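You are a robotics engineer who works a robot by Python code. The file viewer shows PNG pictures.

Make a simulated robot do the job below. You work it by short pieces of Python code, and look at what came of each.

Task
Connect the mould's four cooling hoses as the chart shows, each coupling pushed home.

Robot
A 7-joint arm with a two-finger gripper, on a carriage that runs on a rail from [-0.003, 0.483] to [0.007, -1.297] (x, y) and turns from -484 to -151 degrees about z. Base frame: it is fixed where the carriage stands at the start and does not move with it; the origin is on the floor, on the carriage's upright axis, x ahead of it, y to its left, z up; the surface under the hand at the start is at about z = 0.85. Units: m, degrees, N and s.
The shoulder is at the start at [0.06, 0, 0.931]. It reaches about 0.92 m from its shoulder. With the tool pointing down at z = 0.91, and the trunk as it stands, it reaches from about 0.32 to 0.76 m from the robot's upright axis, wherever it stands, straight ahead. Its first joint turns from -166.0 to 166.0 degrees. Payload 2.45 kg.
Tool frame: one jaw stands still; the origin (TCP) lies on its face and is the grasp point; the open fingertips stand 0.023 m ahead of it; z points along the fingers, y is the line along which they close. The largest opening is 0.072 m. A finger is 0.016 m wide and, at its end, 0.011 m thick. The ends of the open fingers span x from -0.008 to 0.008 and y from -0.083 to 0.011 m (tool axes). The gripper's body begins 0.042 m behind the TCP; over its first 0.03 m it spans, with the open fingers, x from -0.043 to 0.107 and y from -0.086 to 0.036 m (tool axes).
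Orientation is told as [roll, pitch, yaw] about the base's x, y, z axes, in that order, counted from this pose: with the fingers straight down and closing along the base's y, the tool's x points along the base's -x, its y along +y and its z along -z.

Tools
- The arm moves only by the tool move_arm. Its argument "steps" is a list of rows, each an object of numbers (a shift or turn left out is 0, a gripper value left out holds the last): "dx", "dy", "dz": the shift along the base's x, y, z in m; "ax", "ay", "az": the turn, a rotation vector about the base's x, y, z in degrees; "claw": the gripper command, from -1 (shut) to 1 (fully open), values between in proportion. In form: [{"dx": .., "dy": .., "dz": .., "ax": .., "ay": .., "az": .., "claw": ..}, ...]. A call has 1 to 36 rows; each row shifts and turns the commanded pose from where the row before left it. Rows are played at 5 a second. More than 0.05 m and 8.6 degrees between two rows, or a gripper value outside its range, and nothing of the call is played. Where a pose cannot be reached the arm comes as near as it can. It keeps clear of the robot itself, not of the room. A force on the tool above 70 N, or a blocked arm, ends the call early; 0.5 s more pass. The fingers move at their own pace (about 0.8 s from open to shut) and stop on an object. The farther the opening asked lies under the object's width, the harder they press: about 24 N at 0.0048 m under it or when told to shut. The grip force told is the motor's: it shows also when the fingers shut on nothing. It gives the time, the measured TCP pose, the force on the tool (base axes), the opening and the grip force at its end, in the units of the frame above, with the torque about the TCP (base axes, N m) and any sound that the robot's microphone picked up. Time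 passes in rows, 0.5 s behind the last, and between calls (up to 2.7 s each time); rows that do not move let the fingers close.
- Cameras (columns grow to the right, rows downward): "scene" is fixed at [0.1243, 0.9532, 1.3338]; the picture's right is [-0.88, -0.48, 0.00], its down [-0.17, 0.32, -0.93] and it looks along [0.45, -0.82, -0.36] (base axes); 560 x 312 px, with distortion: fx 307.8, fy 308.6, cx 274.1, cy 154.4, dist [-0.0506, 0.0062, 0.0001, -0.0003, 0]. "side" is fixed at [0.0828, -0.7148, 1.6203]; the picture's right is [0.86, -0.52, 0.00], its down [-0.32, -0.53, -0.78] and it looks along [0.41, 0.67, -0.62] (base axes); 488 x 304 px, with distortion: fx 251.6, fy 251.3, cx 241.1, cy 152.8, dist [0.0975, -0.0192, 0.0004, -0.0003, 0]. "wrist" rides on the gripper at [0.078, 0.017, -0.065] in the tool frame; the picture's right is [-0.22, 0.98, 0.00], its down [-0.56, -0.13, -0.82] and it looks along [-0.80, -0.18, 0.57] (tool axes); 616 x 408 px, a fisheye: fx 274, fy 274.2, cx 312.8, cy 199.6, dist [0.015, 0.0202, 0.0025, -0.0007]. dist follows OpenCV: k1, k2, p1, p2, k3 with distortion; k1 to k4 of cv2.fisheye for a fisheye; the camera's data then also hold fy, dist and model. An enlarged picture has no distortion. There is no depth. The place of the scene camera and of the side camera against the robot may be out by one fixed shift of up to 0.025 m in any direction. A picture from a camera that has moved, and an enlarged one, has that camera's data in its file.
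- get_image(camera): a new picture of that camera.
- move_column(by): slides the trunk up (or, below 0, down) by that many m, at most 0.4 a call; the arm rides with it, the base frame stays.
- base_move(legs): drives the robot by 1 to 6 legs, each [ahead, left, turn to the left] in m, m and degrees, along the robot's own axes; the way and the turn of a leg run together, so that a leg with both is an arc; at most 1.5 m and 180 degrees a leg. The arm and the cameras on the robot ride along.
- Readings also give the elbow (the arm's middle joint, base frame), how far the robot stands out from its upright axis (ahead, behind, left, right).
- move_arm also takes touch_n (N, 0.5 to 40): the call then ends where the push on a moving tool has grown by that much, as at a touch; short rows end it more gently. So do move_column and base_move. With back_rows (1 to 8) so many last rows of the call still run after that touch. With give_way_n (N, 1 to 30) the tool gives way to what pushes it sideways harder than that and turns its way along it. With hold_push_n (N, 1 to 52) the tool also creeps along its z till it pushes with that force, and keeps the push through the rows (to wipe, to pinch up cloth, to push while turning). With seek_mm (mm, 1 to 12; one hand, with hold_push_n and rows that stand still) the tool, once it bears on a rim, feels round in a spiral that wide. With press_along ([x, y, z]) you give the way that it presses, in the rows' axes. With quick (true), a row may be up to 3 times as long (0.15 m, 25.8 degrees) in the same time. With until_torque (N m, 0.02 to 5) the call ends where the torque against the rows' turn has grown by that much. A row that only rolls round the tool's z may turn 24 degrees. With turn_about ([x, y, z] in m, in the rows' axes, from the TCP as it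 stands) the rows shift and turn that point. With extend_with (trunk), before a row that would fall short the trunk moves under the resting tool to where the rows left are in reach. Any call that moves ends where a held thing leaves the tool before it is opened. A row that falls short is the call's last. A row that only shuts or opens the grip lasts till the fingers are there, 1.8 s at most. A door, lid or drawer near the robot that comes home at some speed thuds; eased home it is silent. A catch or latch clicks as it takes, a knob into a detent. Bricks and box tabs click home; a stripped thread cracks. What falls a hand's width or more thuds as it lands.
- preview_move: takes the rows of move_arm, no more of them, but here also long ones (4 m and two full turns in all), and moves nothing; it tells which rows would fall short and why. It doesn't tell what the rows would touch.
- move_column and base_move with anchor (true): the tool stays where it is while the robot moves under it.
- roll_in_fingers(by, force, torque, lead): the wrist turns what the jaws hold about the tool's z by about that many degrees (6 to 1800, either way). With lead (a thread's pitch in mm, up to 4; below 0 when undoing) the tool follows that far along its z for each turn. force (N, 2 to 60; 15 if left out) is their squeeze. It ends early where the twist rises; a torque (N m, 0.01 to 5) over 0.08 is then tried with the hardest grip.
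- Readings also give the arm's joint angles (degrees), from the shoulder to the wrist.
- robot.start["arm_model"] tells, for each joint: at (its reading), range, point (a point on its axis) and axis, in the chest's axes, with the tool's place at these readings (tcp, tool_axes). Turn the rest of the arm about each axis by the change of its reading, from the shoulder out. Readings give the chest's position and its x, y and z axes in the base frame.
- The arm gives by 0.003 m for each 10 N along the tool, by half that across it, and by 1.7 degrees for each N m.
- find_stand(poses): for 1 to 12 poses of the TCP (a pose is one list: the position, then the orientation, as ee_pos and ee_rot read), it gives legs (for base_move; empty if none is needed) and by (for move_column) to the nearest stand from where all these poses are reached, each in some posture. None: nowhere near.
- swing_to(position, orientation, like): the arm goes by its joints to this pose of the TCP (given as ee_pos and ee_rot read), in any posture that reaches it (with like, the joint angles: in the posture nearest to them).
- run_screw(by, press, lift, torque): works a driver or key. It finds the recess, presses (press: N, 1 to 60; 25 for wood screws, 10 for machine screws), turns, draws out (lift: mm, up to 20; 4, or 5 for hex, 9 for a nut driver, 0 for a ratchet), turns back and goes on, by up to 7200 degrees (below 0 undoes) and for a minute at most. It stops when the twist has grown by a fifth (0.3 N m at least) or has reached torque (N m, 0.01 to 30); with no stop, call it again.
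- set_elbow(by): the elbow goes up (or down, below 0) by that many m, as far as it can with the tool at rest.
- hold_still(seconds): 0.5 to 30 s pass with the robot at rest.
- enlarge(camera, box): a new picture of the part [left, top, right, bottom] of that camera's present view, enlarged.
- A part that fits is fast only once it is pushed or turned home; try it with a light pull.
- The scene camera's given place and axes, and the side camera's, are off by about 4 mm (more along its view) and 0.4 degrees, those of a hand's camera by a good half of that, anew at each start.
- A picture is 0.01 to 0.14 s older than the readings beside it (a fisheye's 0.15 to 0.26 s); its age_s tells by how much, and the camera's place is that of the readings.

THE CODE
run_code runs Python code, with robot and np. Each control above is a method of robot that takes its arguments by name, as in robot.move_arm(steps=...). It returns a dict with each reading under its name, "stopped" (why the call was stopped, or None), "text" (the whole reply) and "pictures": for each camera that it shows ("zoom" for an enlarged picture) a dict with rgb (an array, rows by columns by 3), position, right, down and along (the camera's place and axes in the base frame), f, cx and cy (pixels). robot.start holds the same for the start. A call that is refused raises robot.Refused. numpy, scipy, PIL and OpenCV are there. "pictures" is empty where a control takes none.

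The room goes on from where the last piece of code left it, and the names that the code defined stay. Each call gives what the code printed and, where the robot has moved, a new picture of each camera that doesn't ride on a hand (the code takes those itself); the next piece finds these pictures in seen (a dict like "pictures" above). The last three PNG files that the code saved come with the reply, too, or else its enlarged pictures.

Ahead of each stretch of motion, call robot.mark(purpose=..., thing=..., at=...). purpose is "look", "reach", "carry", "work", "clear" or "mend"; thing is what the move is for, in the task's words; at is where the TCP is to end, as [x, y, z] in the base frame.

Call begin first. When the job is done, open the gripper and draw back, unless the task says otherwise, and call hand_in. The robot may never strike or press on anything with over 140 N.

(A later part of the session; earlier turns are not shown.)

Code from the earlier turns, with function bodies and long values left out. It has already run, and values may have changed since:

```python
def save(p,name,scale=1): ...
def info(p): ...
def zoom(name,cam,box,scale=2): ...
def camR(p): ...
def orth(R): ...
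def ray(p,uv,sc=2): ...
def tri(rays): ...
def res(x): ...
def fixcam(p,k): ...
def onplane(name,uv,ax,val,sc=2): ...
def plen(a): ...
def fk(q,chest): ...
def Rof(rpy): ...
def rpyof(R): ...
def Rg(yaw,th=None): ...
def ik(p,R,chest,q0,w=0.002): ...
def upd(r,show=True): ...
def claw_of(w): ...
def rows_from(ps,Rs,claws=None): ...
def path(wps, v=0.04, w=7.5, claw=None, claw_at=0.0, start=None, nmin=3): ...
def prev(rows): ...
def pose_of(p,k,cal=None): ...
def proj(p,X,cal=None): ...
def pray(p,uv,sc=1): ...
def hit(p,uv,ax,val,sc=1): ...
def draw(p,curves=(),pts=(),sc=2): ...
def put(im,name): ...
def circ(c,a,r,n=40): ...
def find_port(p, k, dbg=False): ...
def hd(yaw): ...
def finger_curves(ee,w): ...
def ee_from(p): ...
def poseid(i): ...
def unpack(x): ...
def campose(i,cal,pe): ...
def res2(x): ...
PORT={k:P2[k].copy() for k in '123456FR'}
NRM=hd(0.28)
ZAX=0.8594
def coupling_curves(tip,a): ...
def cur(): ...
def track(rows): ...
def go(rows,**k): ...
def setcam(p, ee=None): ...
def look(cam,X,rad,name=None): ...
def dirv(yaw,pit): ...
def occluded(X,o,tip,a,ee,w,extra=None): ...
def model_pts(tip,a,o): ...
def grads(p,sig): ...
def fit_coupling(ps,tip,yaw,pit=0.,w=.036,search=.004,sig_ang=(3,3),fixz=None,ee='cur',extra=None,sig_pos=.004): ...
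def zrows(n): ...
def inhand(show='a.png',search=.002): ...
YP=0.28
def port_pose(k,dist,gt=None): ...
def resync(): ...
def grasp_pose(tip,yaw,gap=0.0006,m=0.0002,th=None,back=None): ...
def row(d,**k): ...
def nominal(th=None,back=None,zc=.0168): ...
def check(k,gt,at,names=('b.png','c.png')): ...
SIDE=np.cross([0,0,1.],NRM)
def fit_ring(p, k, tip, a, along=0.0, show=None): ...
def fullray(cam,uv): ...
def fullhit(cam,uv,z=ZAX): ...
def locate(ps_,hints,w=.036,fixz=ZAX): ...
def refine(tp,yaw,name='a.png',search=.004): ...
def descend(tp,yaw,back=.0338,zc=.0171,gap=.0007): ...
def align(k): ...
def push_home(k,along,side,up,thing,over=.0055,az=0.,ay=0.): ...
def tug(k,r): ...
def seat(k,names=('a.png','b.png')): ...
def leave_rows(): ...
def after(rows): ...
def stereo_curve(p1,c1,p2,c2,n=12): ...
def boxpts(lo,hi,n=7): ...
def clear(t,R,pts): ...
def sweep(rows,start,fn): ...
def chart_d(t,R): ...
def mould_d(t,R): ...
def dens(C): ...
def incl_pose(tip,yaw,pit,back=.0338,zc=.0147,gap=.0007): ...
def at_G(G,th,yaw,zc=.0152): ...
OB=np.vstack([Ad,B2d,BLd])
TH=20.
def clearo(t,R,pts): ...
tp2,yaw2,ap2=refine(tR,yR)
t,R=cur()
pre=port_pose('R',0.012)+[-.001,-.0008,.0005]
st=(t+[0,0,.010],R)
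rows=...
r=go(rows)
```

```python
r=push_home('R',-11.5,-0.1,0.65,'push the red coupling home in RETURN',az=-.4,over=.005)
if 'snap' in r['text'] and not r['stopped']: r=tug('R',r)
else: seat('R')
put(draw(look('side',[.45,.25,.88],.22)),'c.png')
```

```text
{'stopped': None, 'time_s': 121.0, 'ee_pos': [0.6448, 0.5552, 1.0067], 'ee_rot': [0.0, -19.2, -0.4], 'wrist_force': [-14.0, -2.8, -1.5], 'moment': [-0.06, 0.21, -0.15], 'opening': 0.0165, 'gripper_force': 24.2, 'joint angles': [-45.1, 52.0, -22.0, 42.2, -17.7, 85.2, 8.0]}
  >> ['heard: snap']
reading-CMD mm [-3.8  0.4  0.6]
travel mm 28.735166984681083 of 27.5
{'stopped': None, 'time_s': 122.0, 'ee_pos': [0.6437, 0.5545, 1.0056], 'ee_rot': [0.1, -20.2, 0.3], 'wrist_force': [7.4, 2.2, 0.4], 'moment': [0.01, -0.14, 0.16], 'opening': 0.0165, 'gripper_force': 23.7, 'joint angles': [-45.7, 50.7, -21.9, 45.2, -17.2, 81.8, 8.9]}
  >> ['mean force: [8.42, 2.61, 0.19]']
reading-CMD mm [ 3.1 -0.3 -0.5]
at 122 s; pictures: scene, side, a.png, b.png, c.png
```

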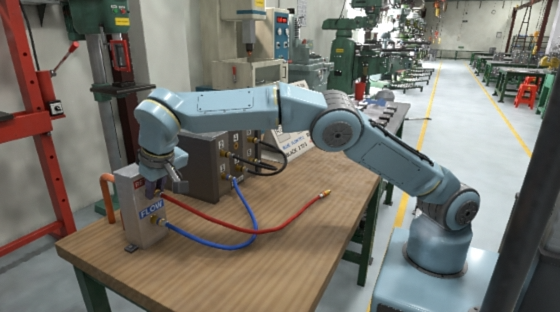

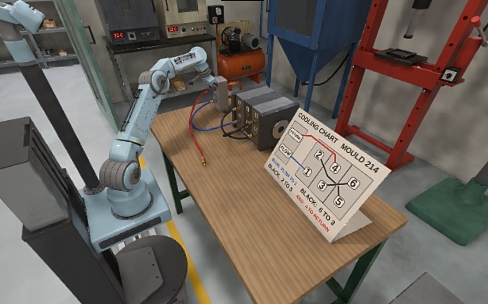

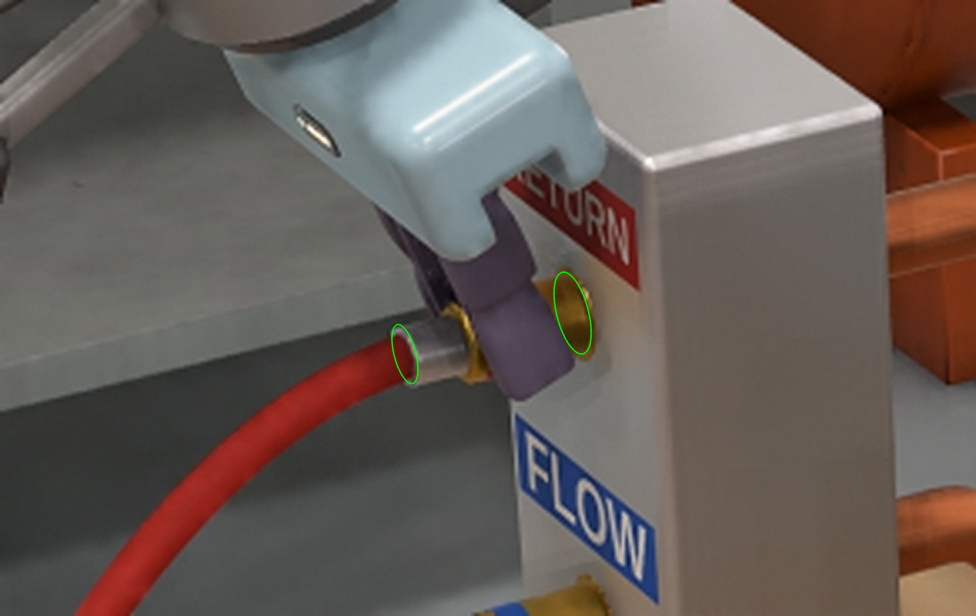

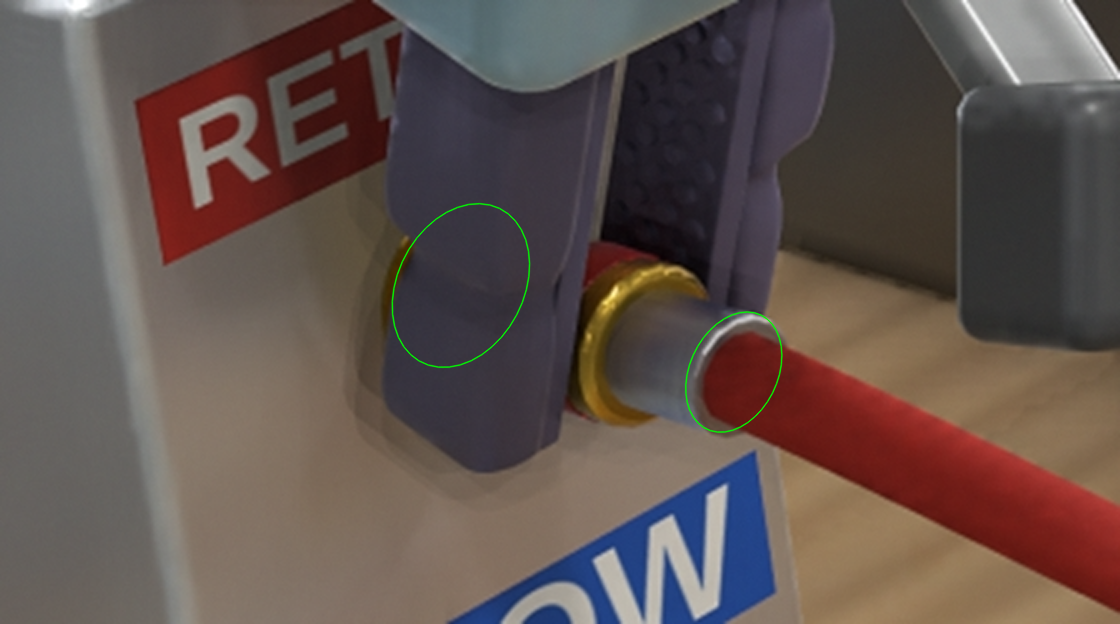

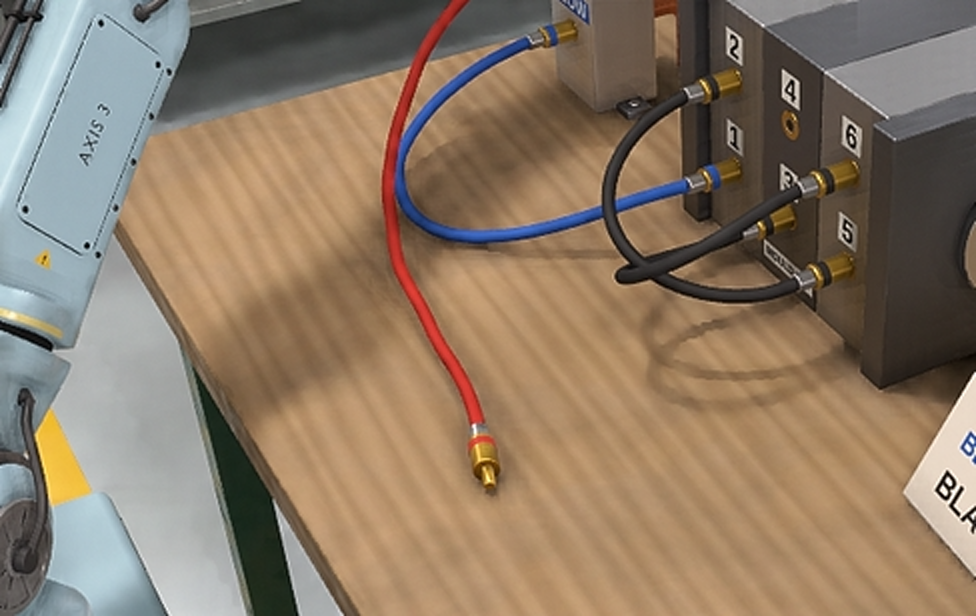

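```python
pz=look('side',[.45,.25,.88],.22); T=hit(pz,(490,485),2,ZAX,2); F=hit(pz,(477,427),2,ZAX,2); y0=np.degrees(np.arctan2(*(T-F)[1::-1])); print(T,y0)
qs=look('scene',(T+F)/2,.05); qd=look('side',(T+F)/2,.055)
tR,aR,ims=fit_coupling([qd,qs],T,y0,0,search=.003,ee=None,fixz=ZAX,sig_ang=(5,3)); put(ims[0],'a.png'); put(ims[1],'b.png'); yR=float(np.degrees(np.arctan2(aR[1],aR[0])))
RD=dens(np.array([[.626,.547,.99],[.56,.54,.965],[.50,.50,.92],[.455,.43,.88],[.425,.33,.857],[.415,.23,.855]]))
g,Rg_=grasp_pose(tR,yR); pre=g-0.024*Rg_[:,2]+.001*Rg_[:,1]; print(clearo(g,Rg_,OB))
t,R=after(leave_rows())
rows=path([(t-.036*R[:,2]+.001*SIDE,[0,-TH,0]),([.555,.46,1.045],[0,-TH,-22]),(g-.085*Rg_[:,2]+[.012,.025,0],[0,-TH,yR+9]),(pre,[0,-TH,yR])],v=0.045,w=7.8,start=(t,R))+zrows(2); prev(leave_rows()+rows)
print(sweep(rows,(t,R),lambda t,R:min(clearo(t,R,np.vstack([OB,RD])).values())),sweep(rows,(t,R),mould_d))
```

```text
[0.3831 0.1048 0.8594] -106.48273333098233
tip [0.3831 0.1038 0.8578] yaw -106.73 pitch -0.44 cost -3.92
{'body': 58, 'box': 85, 'ring': 57, 'cam': 60, 'arm': 75, 'fing': 89}
21 every row is in reach
[20, 29, 45, 73, 101, 119, 110, 104, 90, 77, 69, 67, 72, 69, 66, 56, 56, 56, 56] [15, 39, 64, 88, 117, 134, 133, 136, 143, 152, 163, 175, 187, 185, 186, 190, 194, 194, 194]
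at 122 s; pictures: scene, side, a.png, b.png
```

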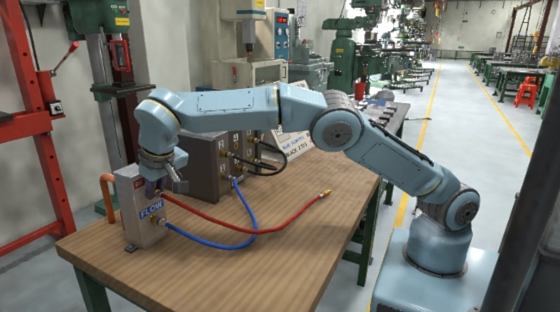

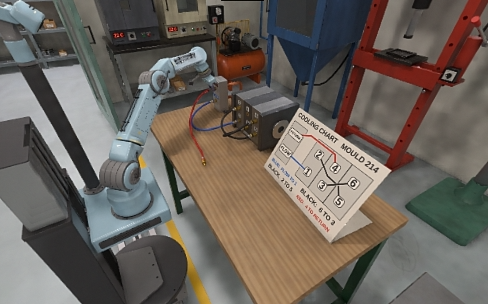

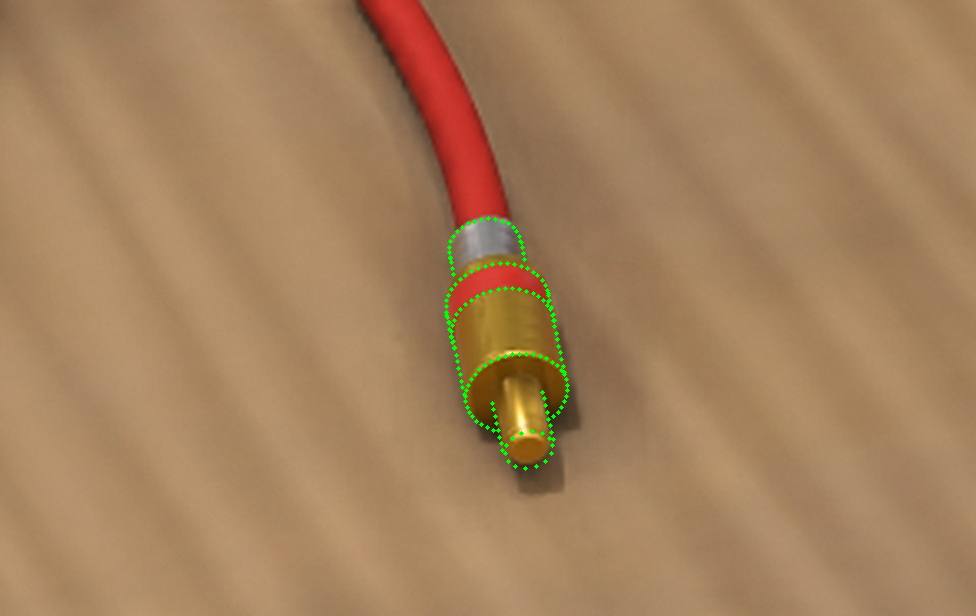

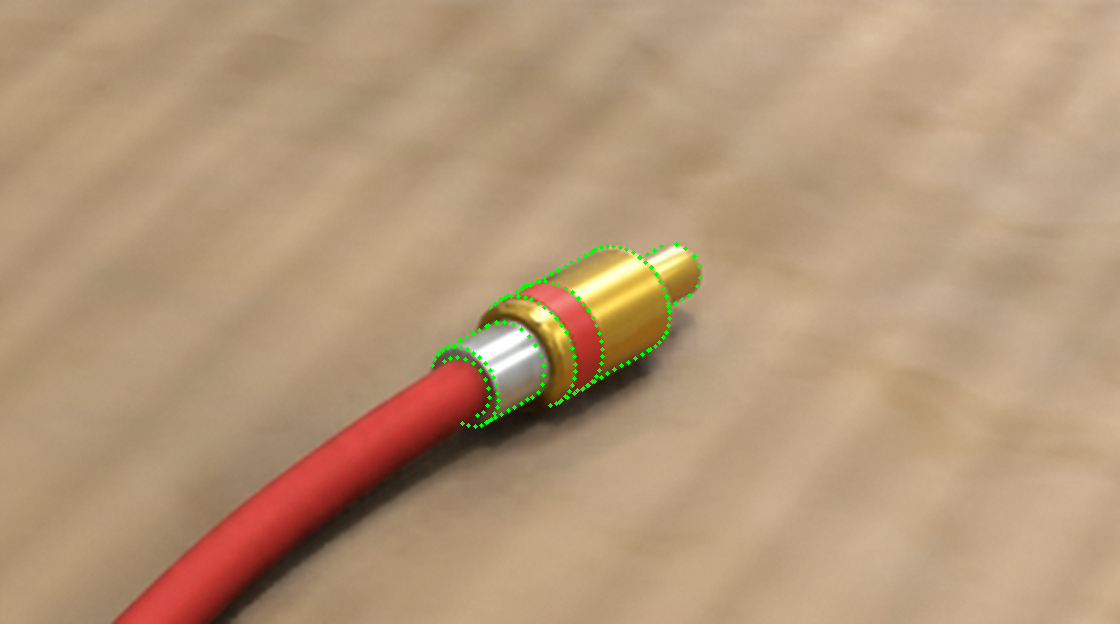

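```python
robot.mark(purpose='clear',thing='red coupling in RETURN',at=(t-.036*R[:,2]).tolist())
r=go(leave_rows())
robot.mark(purpose='reach',thing='red hose, free coupling',at=g.tolist())
r=go(rows)
tp2,yaw2,ap2=refine(tR,yR)
```

```text
{'stopped': None, 'time_s': 122.8, 'ee_pos': [0.6427, 0.5557, 1.0061], 'ee_rot': [-0.1, -20.1, 0.1], 'wrist_force': [0.5, -0.8, -0.5], 'moment': [0.01, -0.01, -0.03], 'opening': 0.0356, 'gripper_force': 0.1, 'joint angles': [-45.7, 51.3, -22.0, 43.8, -17.6, 83.2, 8.7]}
reading-CMD mm [-0.9 -1.1 -0. ]
{'stopped': None, 'time_s': 126.7, 'ee_pos': [0.4064, 0.1467, 0.8973], 'ee_rot': [-0.3, -19.9, -106.5], 'wrist_force': [-0.2, 0.6, -0.3], 'moment': [0.0, 0.02, -0.01], 'opening': 0.0356, 'gripper_force': 0.0, 'joint angles': [-56.4, 26.9, -59.7, 128.2, -7.6, 50.5, 87.5]}
  >> ['mean force: [0.28, -0.09, -0.31]']
reading-CMD mm [-0.3  1.1 -0.1]
tip [0.3818 0.1032 0.8586] yaw -107.59 pitch -0.14 cost -1.63
 in tool: axis at x=0 [  0.   -11.11  41.23] back 33.6 dir [-0.9387 -0.0149  0.3443]
at 127 s; pictures: scene, side, a.png
```

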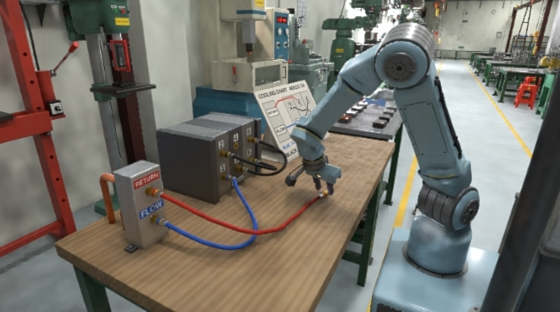

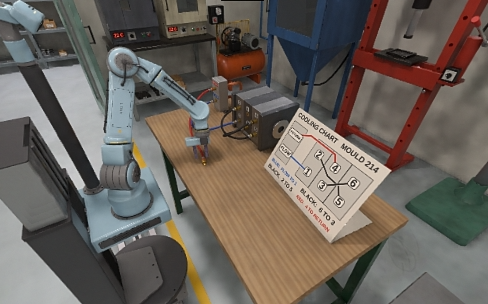

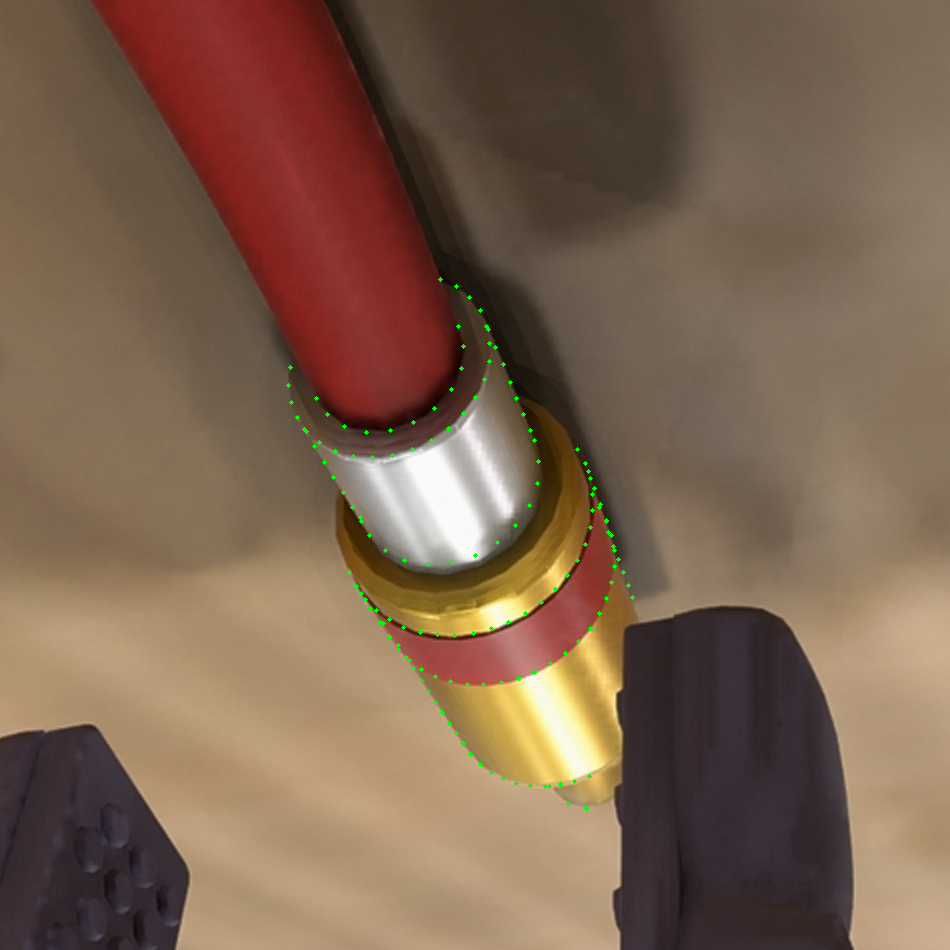

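```python
tp2[2]=tp2[2]-.035*ap2[2]
r=descend(tp2,-107.1,zc=.0161,back=.0335)
GT,AT=nominal(zc=.0168)
gt,at=inhand('a.png')
```

```text
{'stopped': None, 'time_s': 128.7, 'ee_pos': [0.4024, 0.1372, 0.8753], 'ee_rot': [-0.3, -19.9, -107.0], 'wrist_force': [-1.2, 0.8, 2.1], 'moment': [-0.03, 0.03, -0.02], 'opening': 0.0169, 'gripper_force': 23.9, 'joint angles': [-53.0, 29.1, -57.2, 130.4, -3.8, 45.2, 87.0]}
  >> ['mean force: [-0.29, 0.38, 2.32]']
reading-CMD mm [-0.2 -0.4  1.5]
tip [0.3835 0.1041 0.8577] yaw -106.75 pitch -0.09 cost -1.17
 in tool: axis at x=0 [ 0.   -8.56 17.04] back 31.9 dir [-0.9391  0.0061  0.3435]
at 129 s; pictures: scene, side, a.png
```

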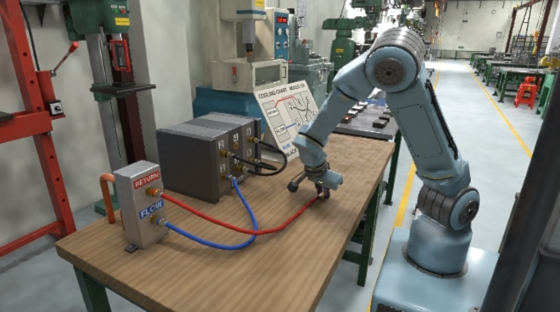

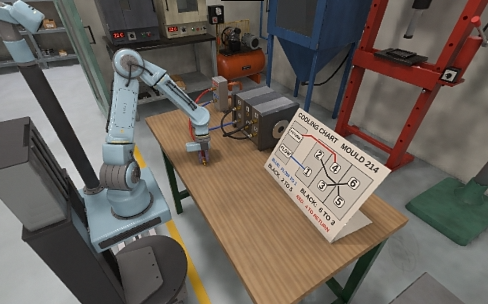

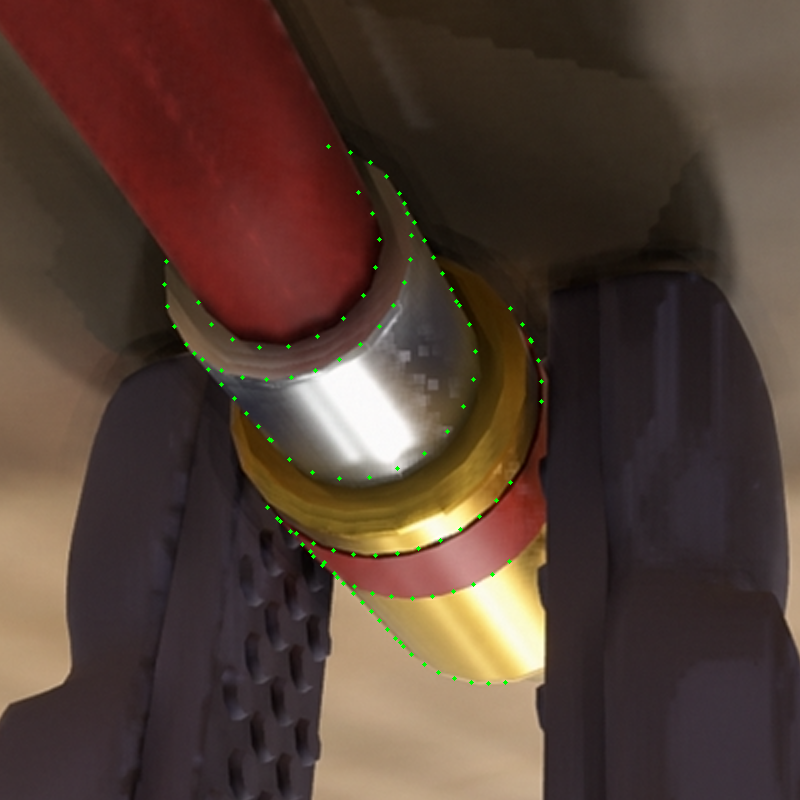

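```python
GT,AT=nominal(back=.032,zc=.017)
t,R=cur(); pre=port_pose('4',0.012)+[0,.0002,.0005]
rows=[row([0,0,.003]),row([0,0,.007])]; st=(t+[0,0,.010],R)
rows+=path([at_G([.40,.14,.905],21,-101,.017),at_G([.44,.16,.97],23,-74,.017),at_G([.51,.187,.998],22,-38,.017),at_G([.592,.201,.992],20,-7,.017),(pre,[0,-TH,YP])],v=0.021,w=5.3,start=st)+zrows(2); prev(rows)
cl=sweep(rows,(t,R),lambda t,R:min(clear(t,R,OB).values())); print(sweep(rows,(t,R),mould_d)); print(cl); assert min(cl)>20
robot.mark(purpose='carry',thing='red hose coupling to port 4',at=pre.tolist())
r=go(rows)
if r['stopped']: resync()
gt,at=align('4')
```

```text
27 every row is in reach
[198, 198, 199, 200, 200, 202, 204, 203, 197, 190, 182, 174, 167, 159, 149, 139, 128, 118, 106, 95, 82, 68, 51, 38, 32, 32, 32]
[58, 59, 59, 59, 61, 66, 69, 61, 55, 48, 44, 43, 45, 47, 47, 44, 41, 41, 43, 46, 49, 51, 52, 52, 51, 51, 51]
{'stopped': None, 'time_s': 134.2, 'ee_pos': [0.6191, 0.2105, 1.0056], 'ee_rot': [-0.2, -19.9, 0.3], 'wrist_force': [0.2, -0.1, -0.6], 'moment': [0.04, 0.02, -0.01], 'opening': 0.0169, 'gripper_force': 24.1, 'joint angles': [-24.8, 24.8, -24.8, 93.4, -1.0, 51.7, -17.6]}
  >> ['mean force: [0.27, 0.17, -0.63]']
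reading-CMD mm [-0.8 -0.2 -0.9]
tip [0.6576 0.2025 0.9905] yaw 0.19 pitch -0.00 cost -1.10
 in tool: axis at x=0 [ 0.   -8.36 17.01] back 31.8 dir [-0.9397 -0.0015  0.3421]
tip [0.6585 0.2017 0.9897] yaw 0.31 pitch -0.47 cost -1.81
 in tool: axis at x=0 [ 0.   -9.15 17.62] back 32.5 dir [-0.9368  0.0005  0.3498]
hand model along -12.2 side 0.29 up 0.49
fixed cams along -11.2 side -0.43 up -0.35
wrist ring [0.2884 0.312 ] tip rel port: side 0.00 up 0.17
1 [-0.01  1.1  -0.85] 19.5 25.3
2 [ 0.01 -1.73  2.53] 14.9 20.9
3 [-0.    0.34 -0.71] 20.2 24.5
5 [ 0.01 -1.24 -2.69] 20.0 30.2
6 [-0.    0.25 -0.27] 20.2 21.7
at 134 s; pictures: scene, side, b.png, c.png, a.png
```

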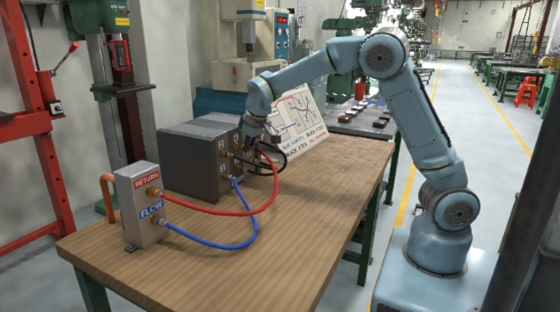

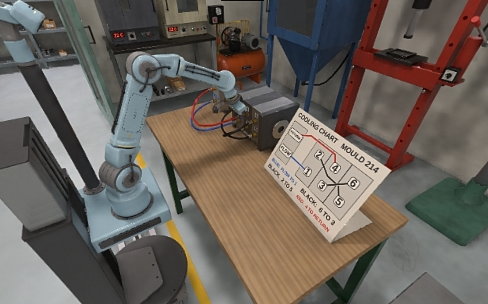

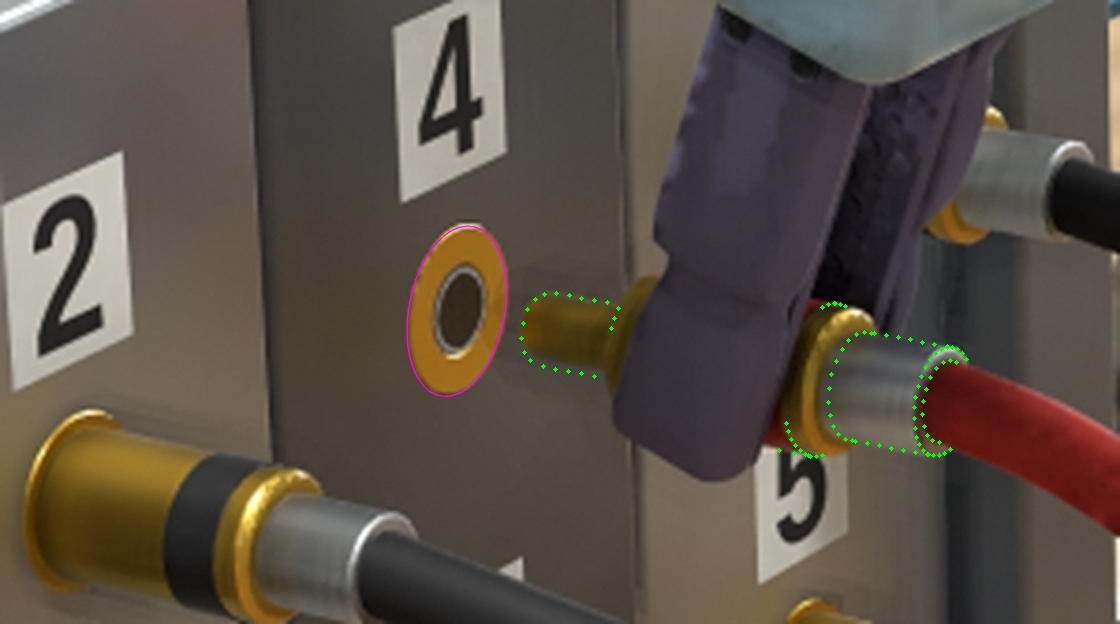

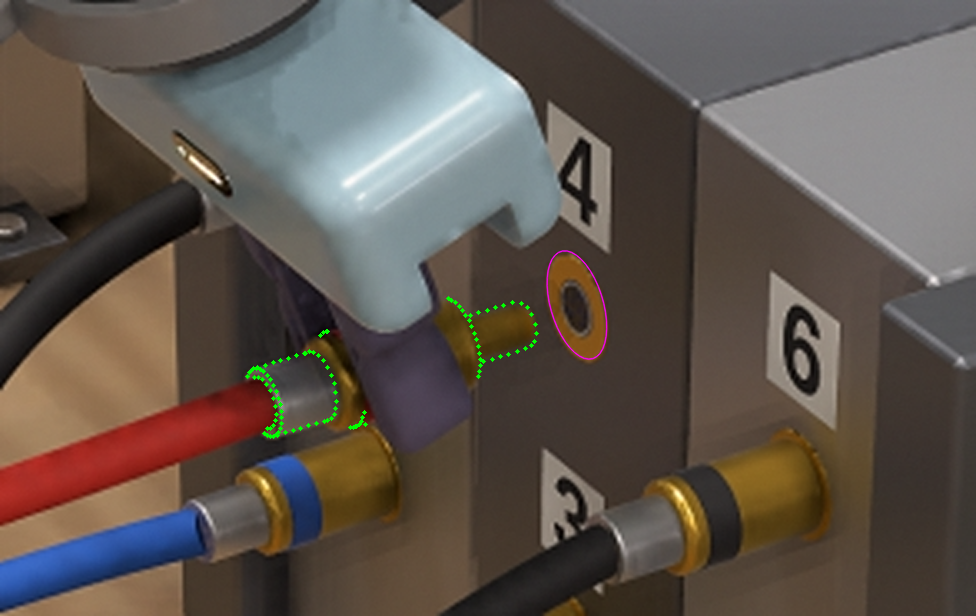

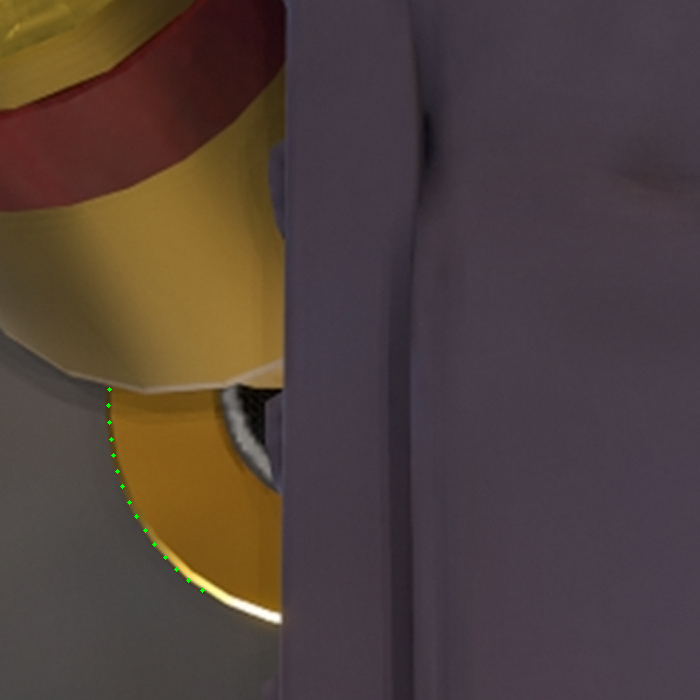

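```python
r=push_home('4',-11.4,-0.1,-0.05,'push the red coupling home in port 4',over=.005)
if 'snap' in r['text'] and not r['stopped']: r=tug('4',r)
else: seat('4')
```

```text
{'stopped': None, 'time_s': 136.6, 'ee_pos': [0.6477, 0.211, 1.0066], 'ee_rot': [-0.2, -19.2, 0.0], 'wrist_force': [-17.3, -2.1, -0.9], 'moment': [0.0, 0.27, -0.2], 'opening': 0.0169, 'gripper_force': 23.9, 'joint angles': [-22.6, 29.1, -24.0, 86.3, -1.3, 56.2, -19.0]}
  >> ['heard: snap']
reading-CMD mm [-4.6  0.1  0.1]
travel mm 27.829669461319337 of 27.4
{'stopped': None, 'time_s': 137.5, 'ee_pos': [0.6464, 0.212, 1.0055], 'ee_rot': [-0.2, -20.2, 0.5], 'wrist_force': [9.7, -0.3, -1.1], 'moment': [0.01, -0.14, 0.03], 'opening': 0.0169, 'gripper_force': 24.1, 'joint angles': [-22.8, 28.3, -23.9, 87.7, -0.8, 54.0, -18.9]}
  >> ['mean force: [10.41, -1.16, -1.63]']
reading-CMD mm [ 3.1  1.1 -1. ]
at 138 s; pictures: scene, side, a.png, b.png
```

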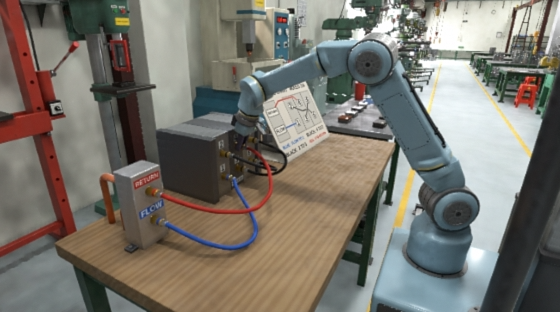

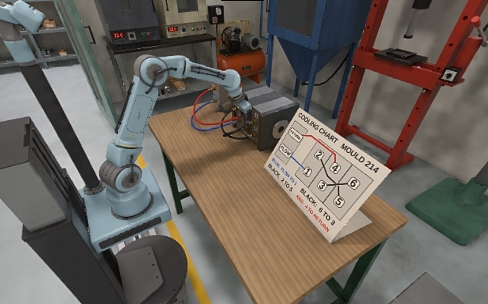

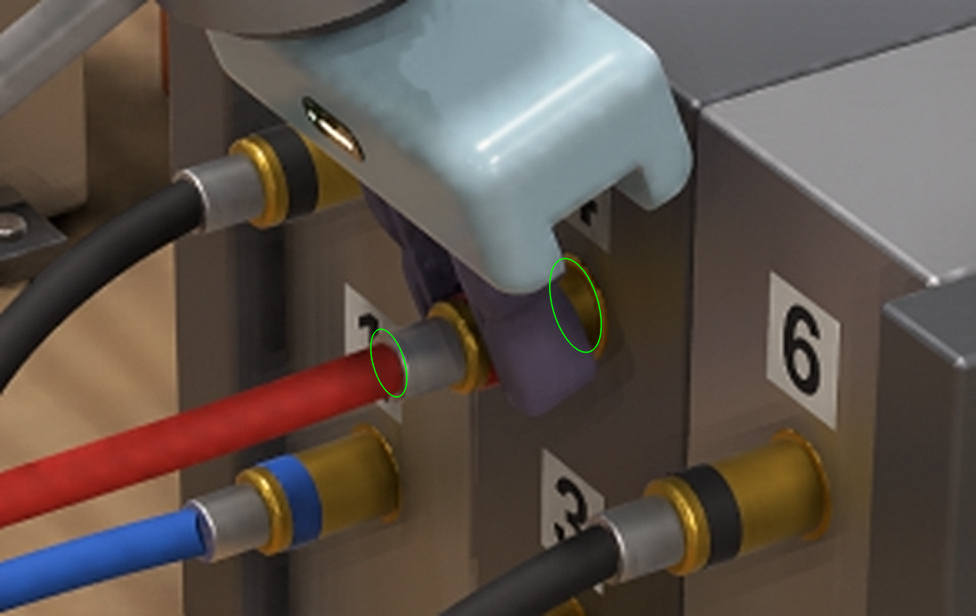

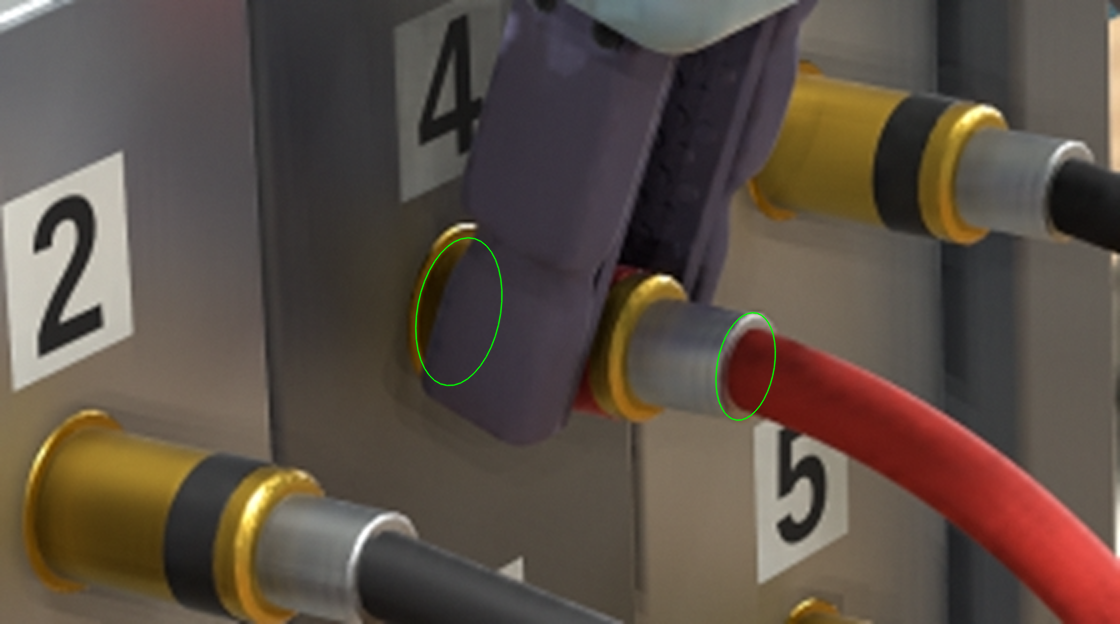

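```python
t,R=after(leave_rows()); end=np.array([.53,.212,1.15])
rows=path([(t-.04*R[:,2]+.001*SIDE,[0,-TH,0]),(end,[0,-TH,0])],v=0.04,claw=1.0,claw_at=.6,start=(t,R))+zrows(2)
robot.mark(purpose='clear',thing='red coupling in port 4',at=end.tolist())
r=go(leave_rows()+rows)
def home_curves(ks): return [c for k in ks for c in [coupling_curves(PORT[k]+.016*NRM,NRM)[i] for i in(2,7)]]
put(draw(look('side',[.60,.2,.95],.11),home_curves('123456')),'a.png')
put(draw(look('scene',[.62,.2,.95],.085),home_curves('123456')),'b.png')
put(draw(look('scene',[.64,.547,.955],.065),home_curves('FR')),'c.png')
```

```text
{'stopped': None, 'time_s': 139.9, 'ee_pos': [0.5299, 0.2125, 1.1491], 'ee_rot': [-0.1, -19.8, 0.4], 'wrist_force': [0.0, 0.0, -0.6], 'moment': [0.0, -0.01, -0.02], 'opening': 0.0718, 'gripper_force': 0.1, 'joint angles': [-31.4, 7.6, -26.0, 91.2, -19.0, 73.2, -15.0]}
  >> ['mean force: [0.06, 0.21, 0.42]']
reading-CMD mm [-0.1  0.5 -0.9]
at 140 s; pictures: scene, side, a.png, b.png, c.png
```

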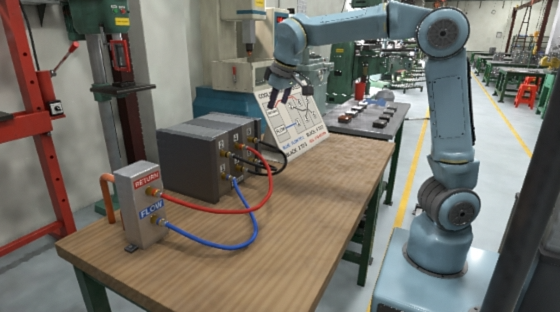

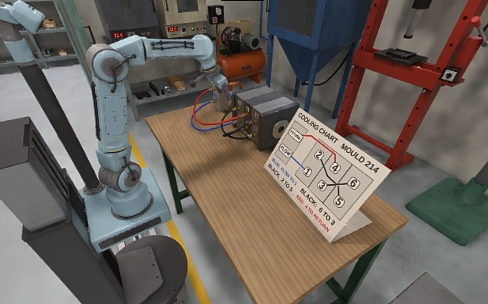

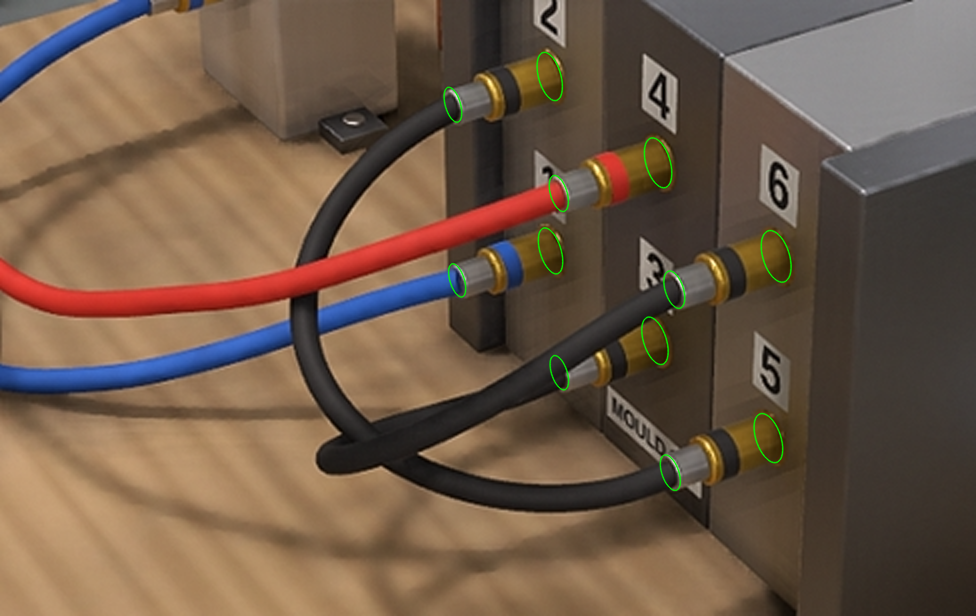

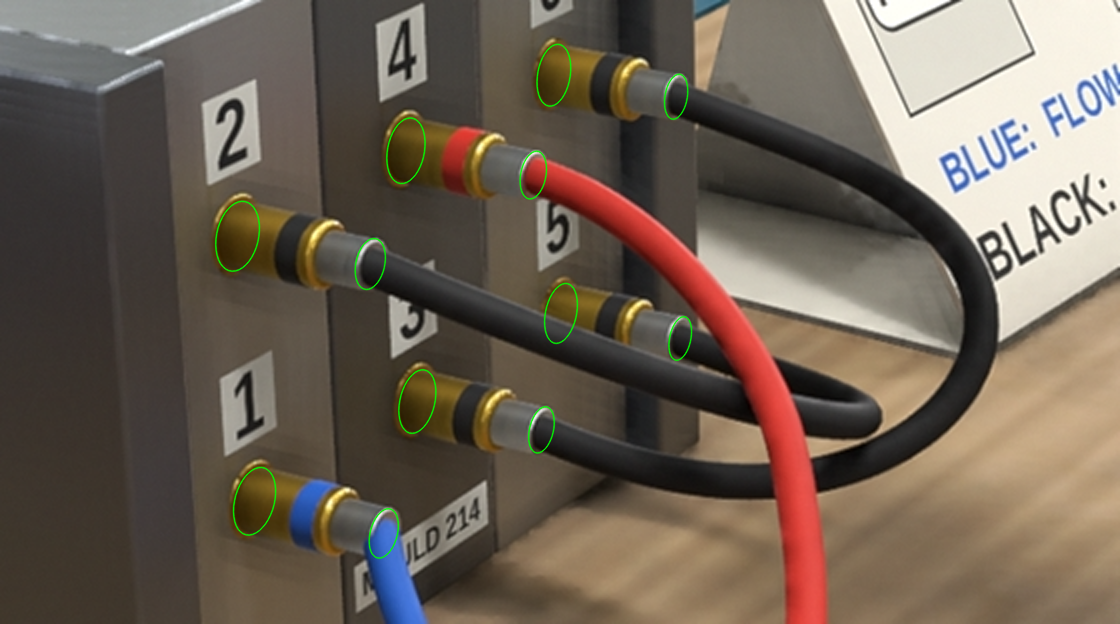

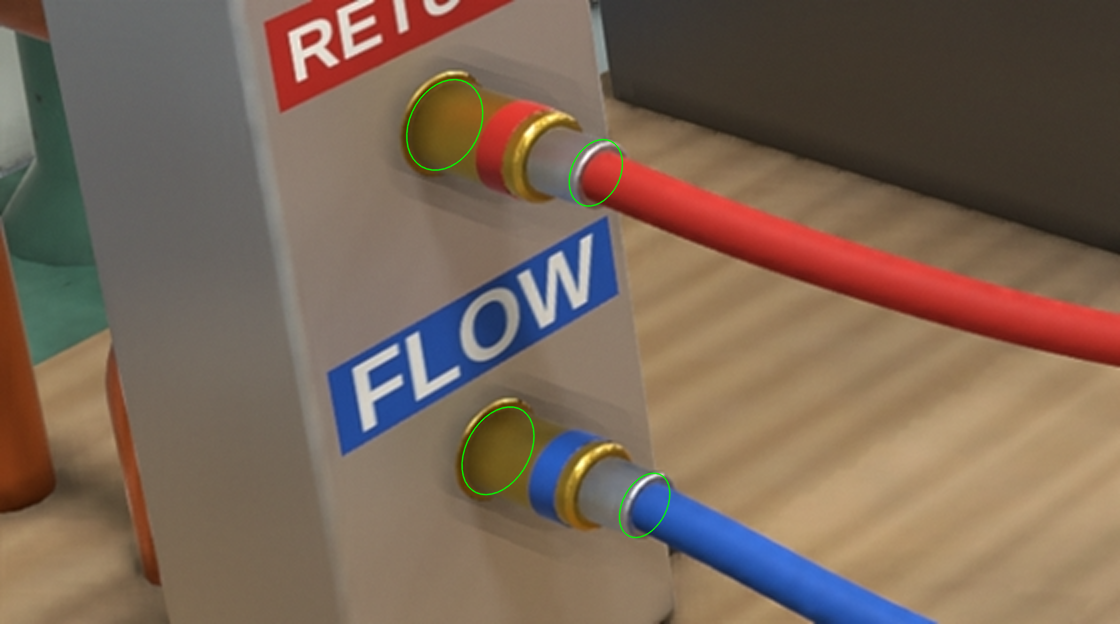

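Request:
hand_in()

```text
Handed in.
```

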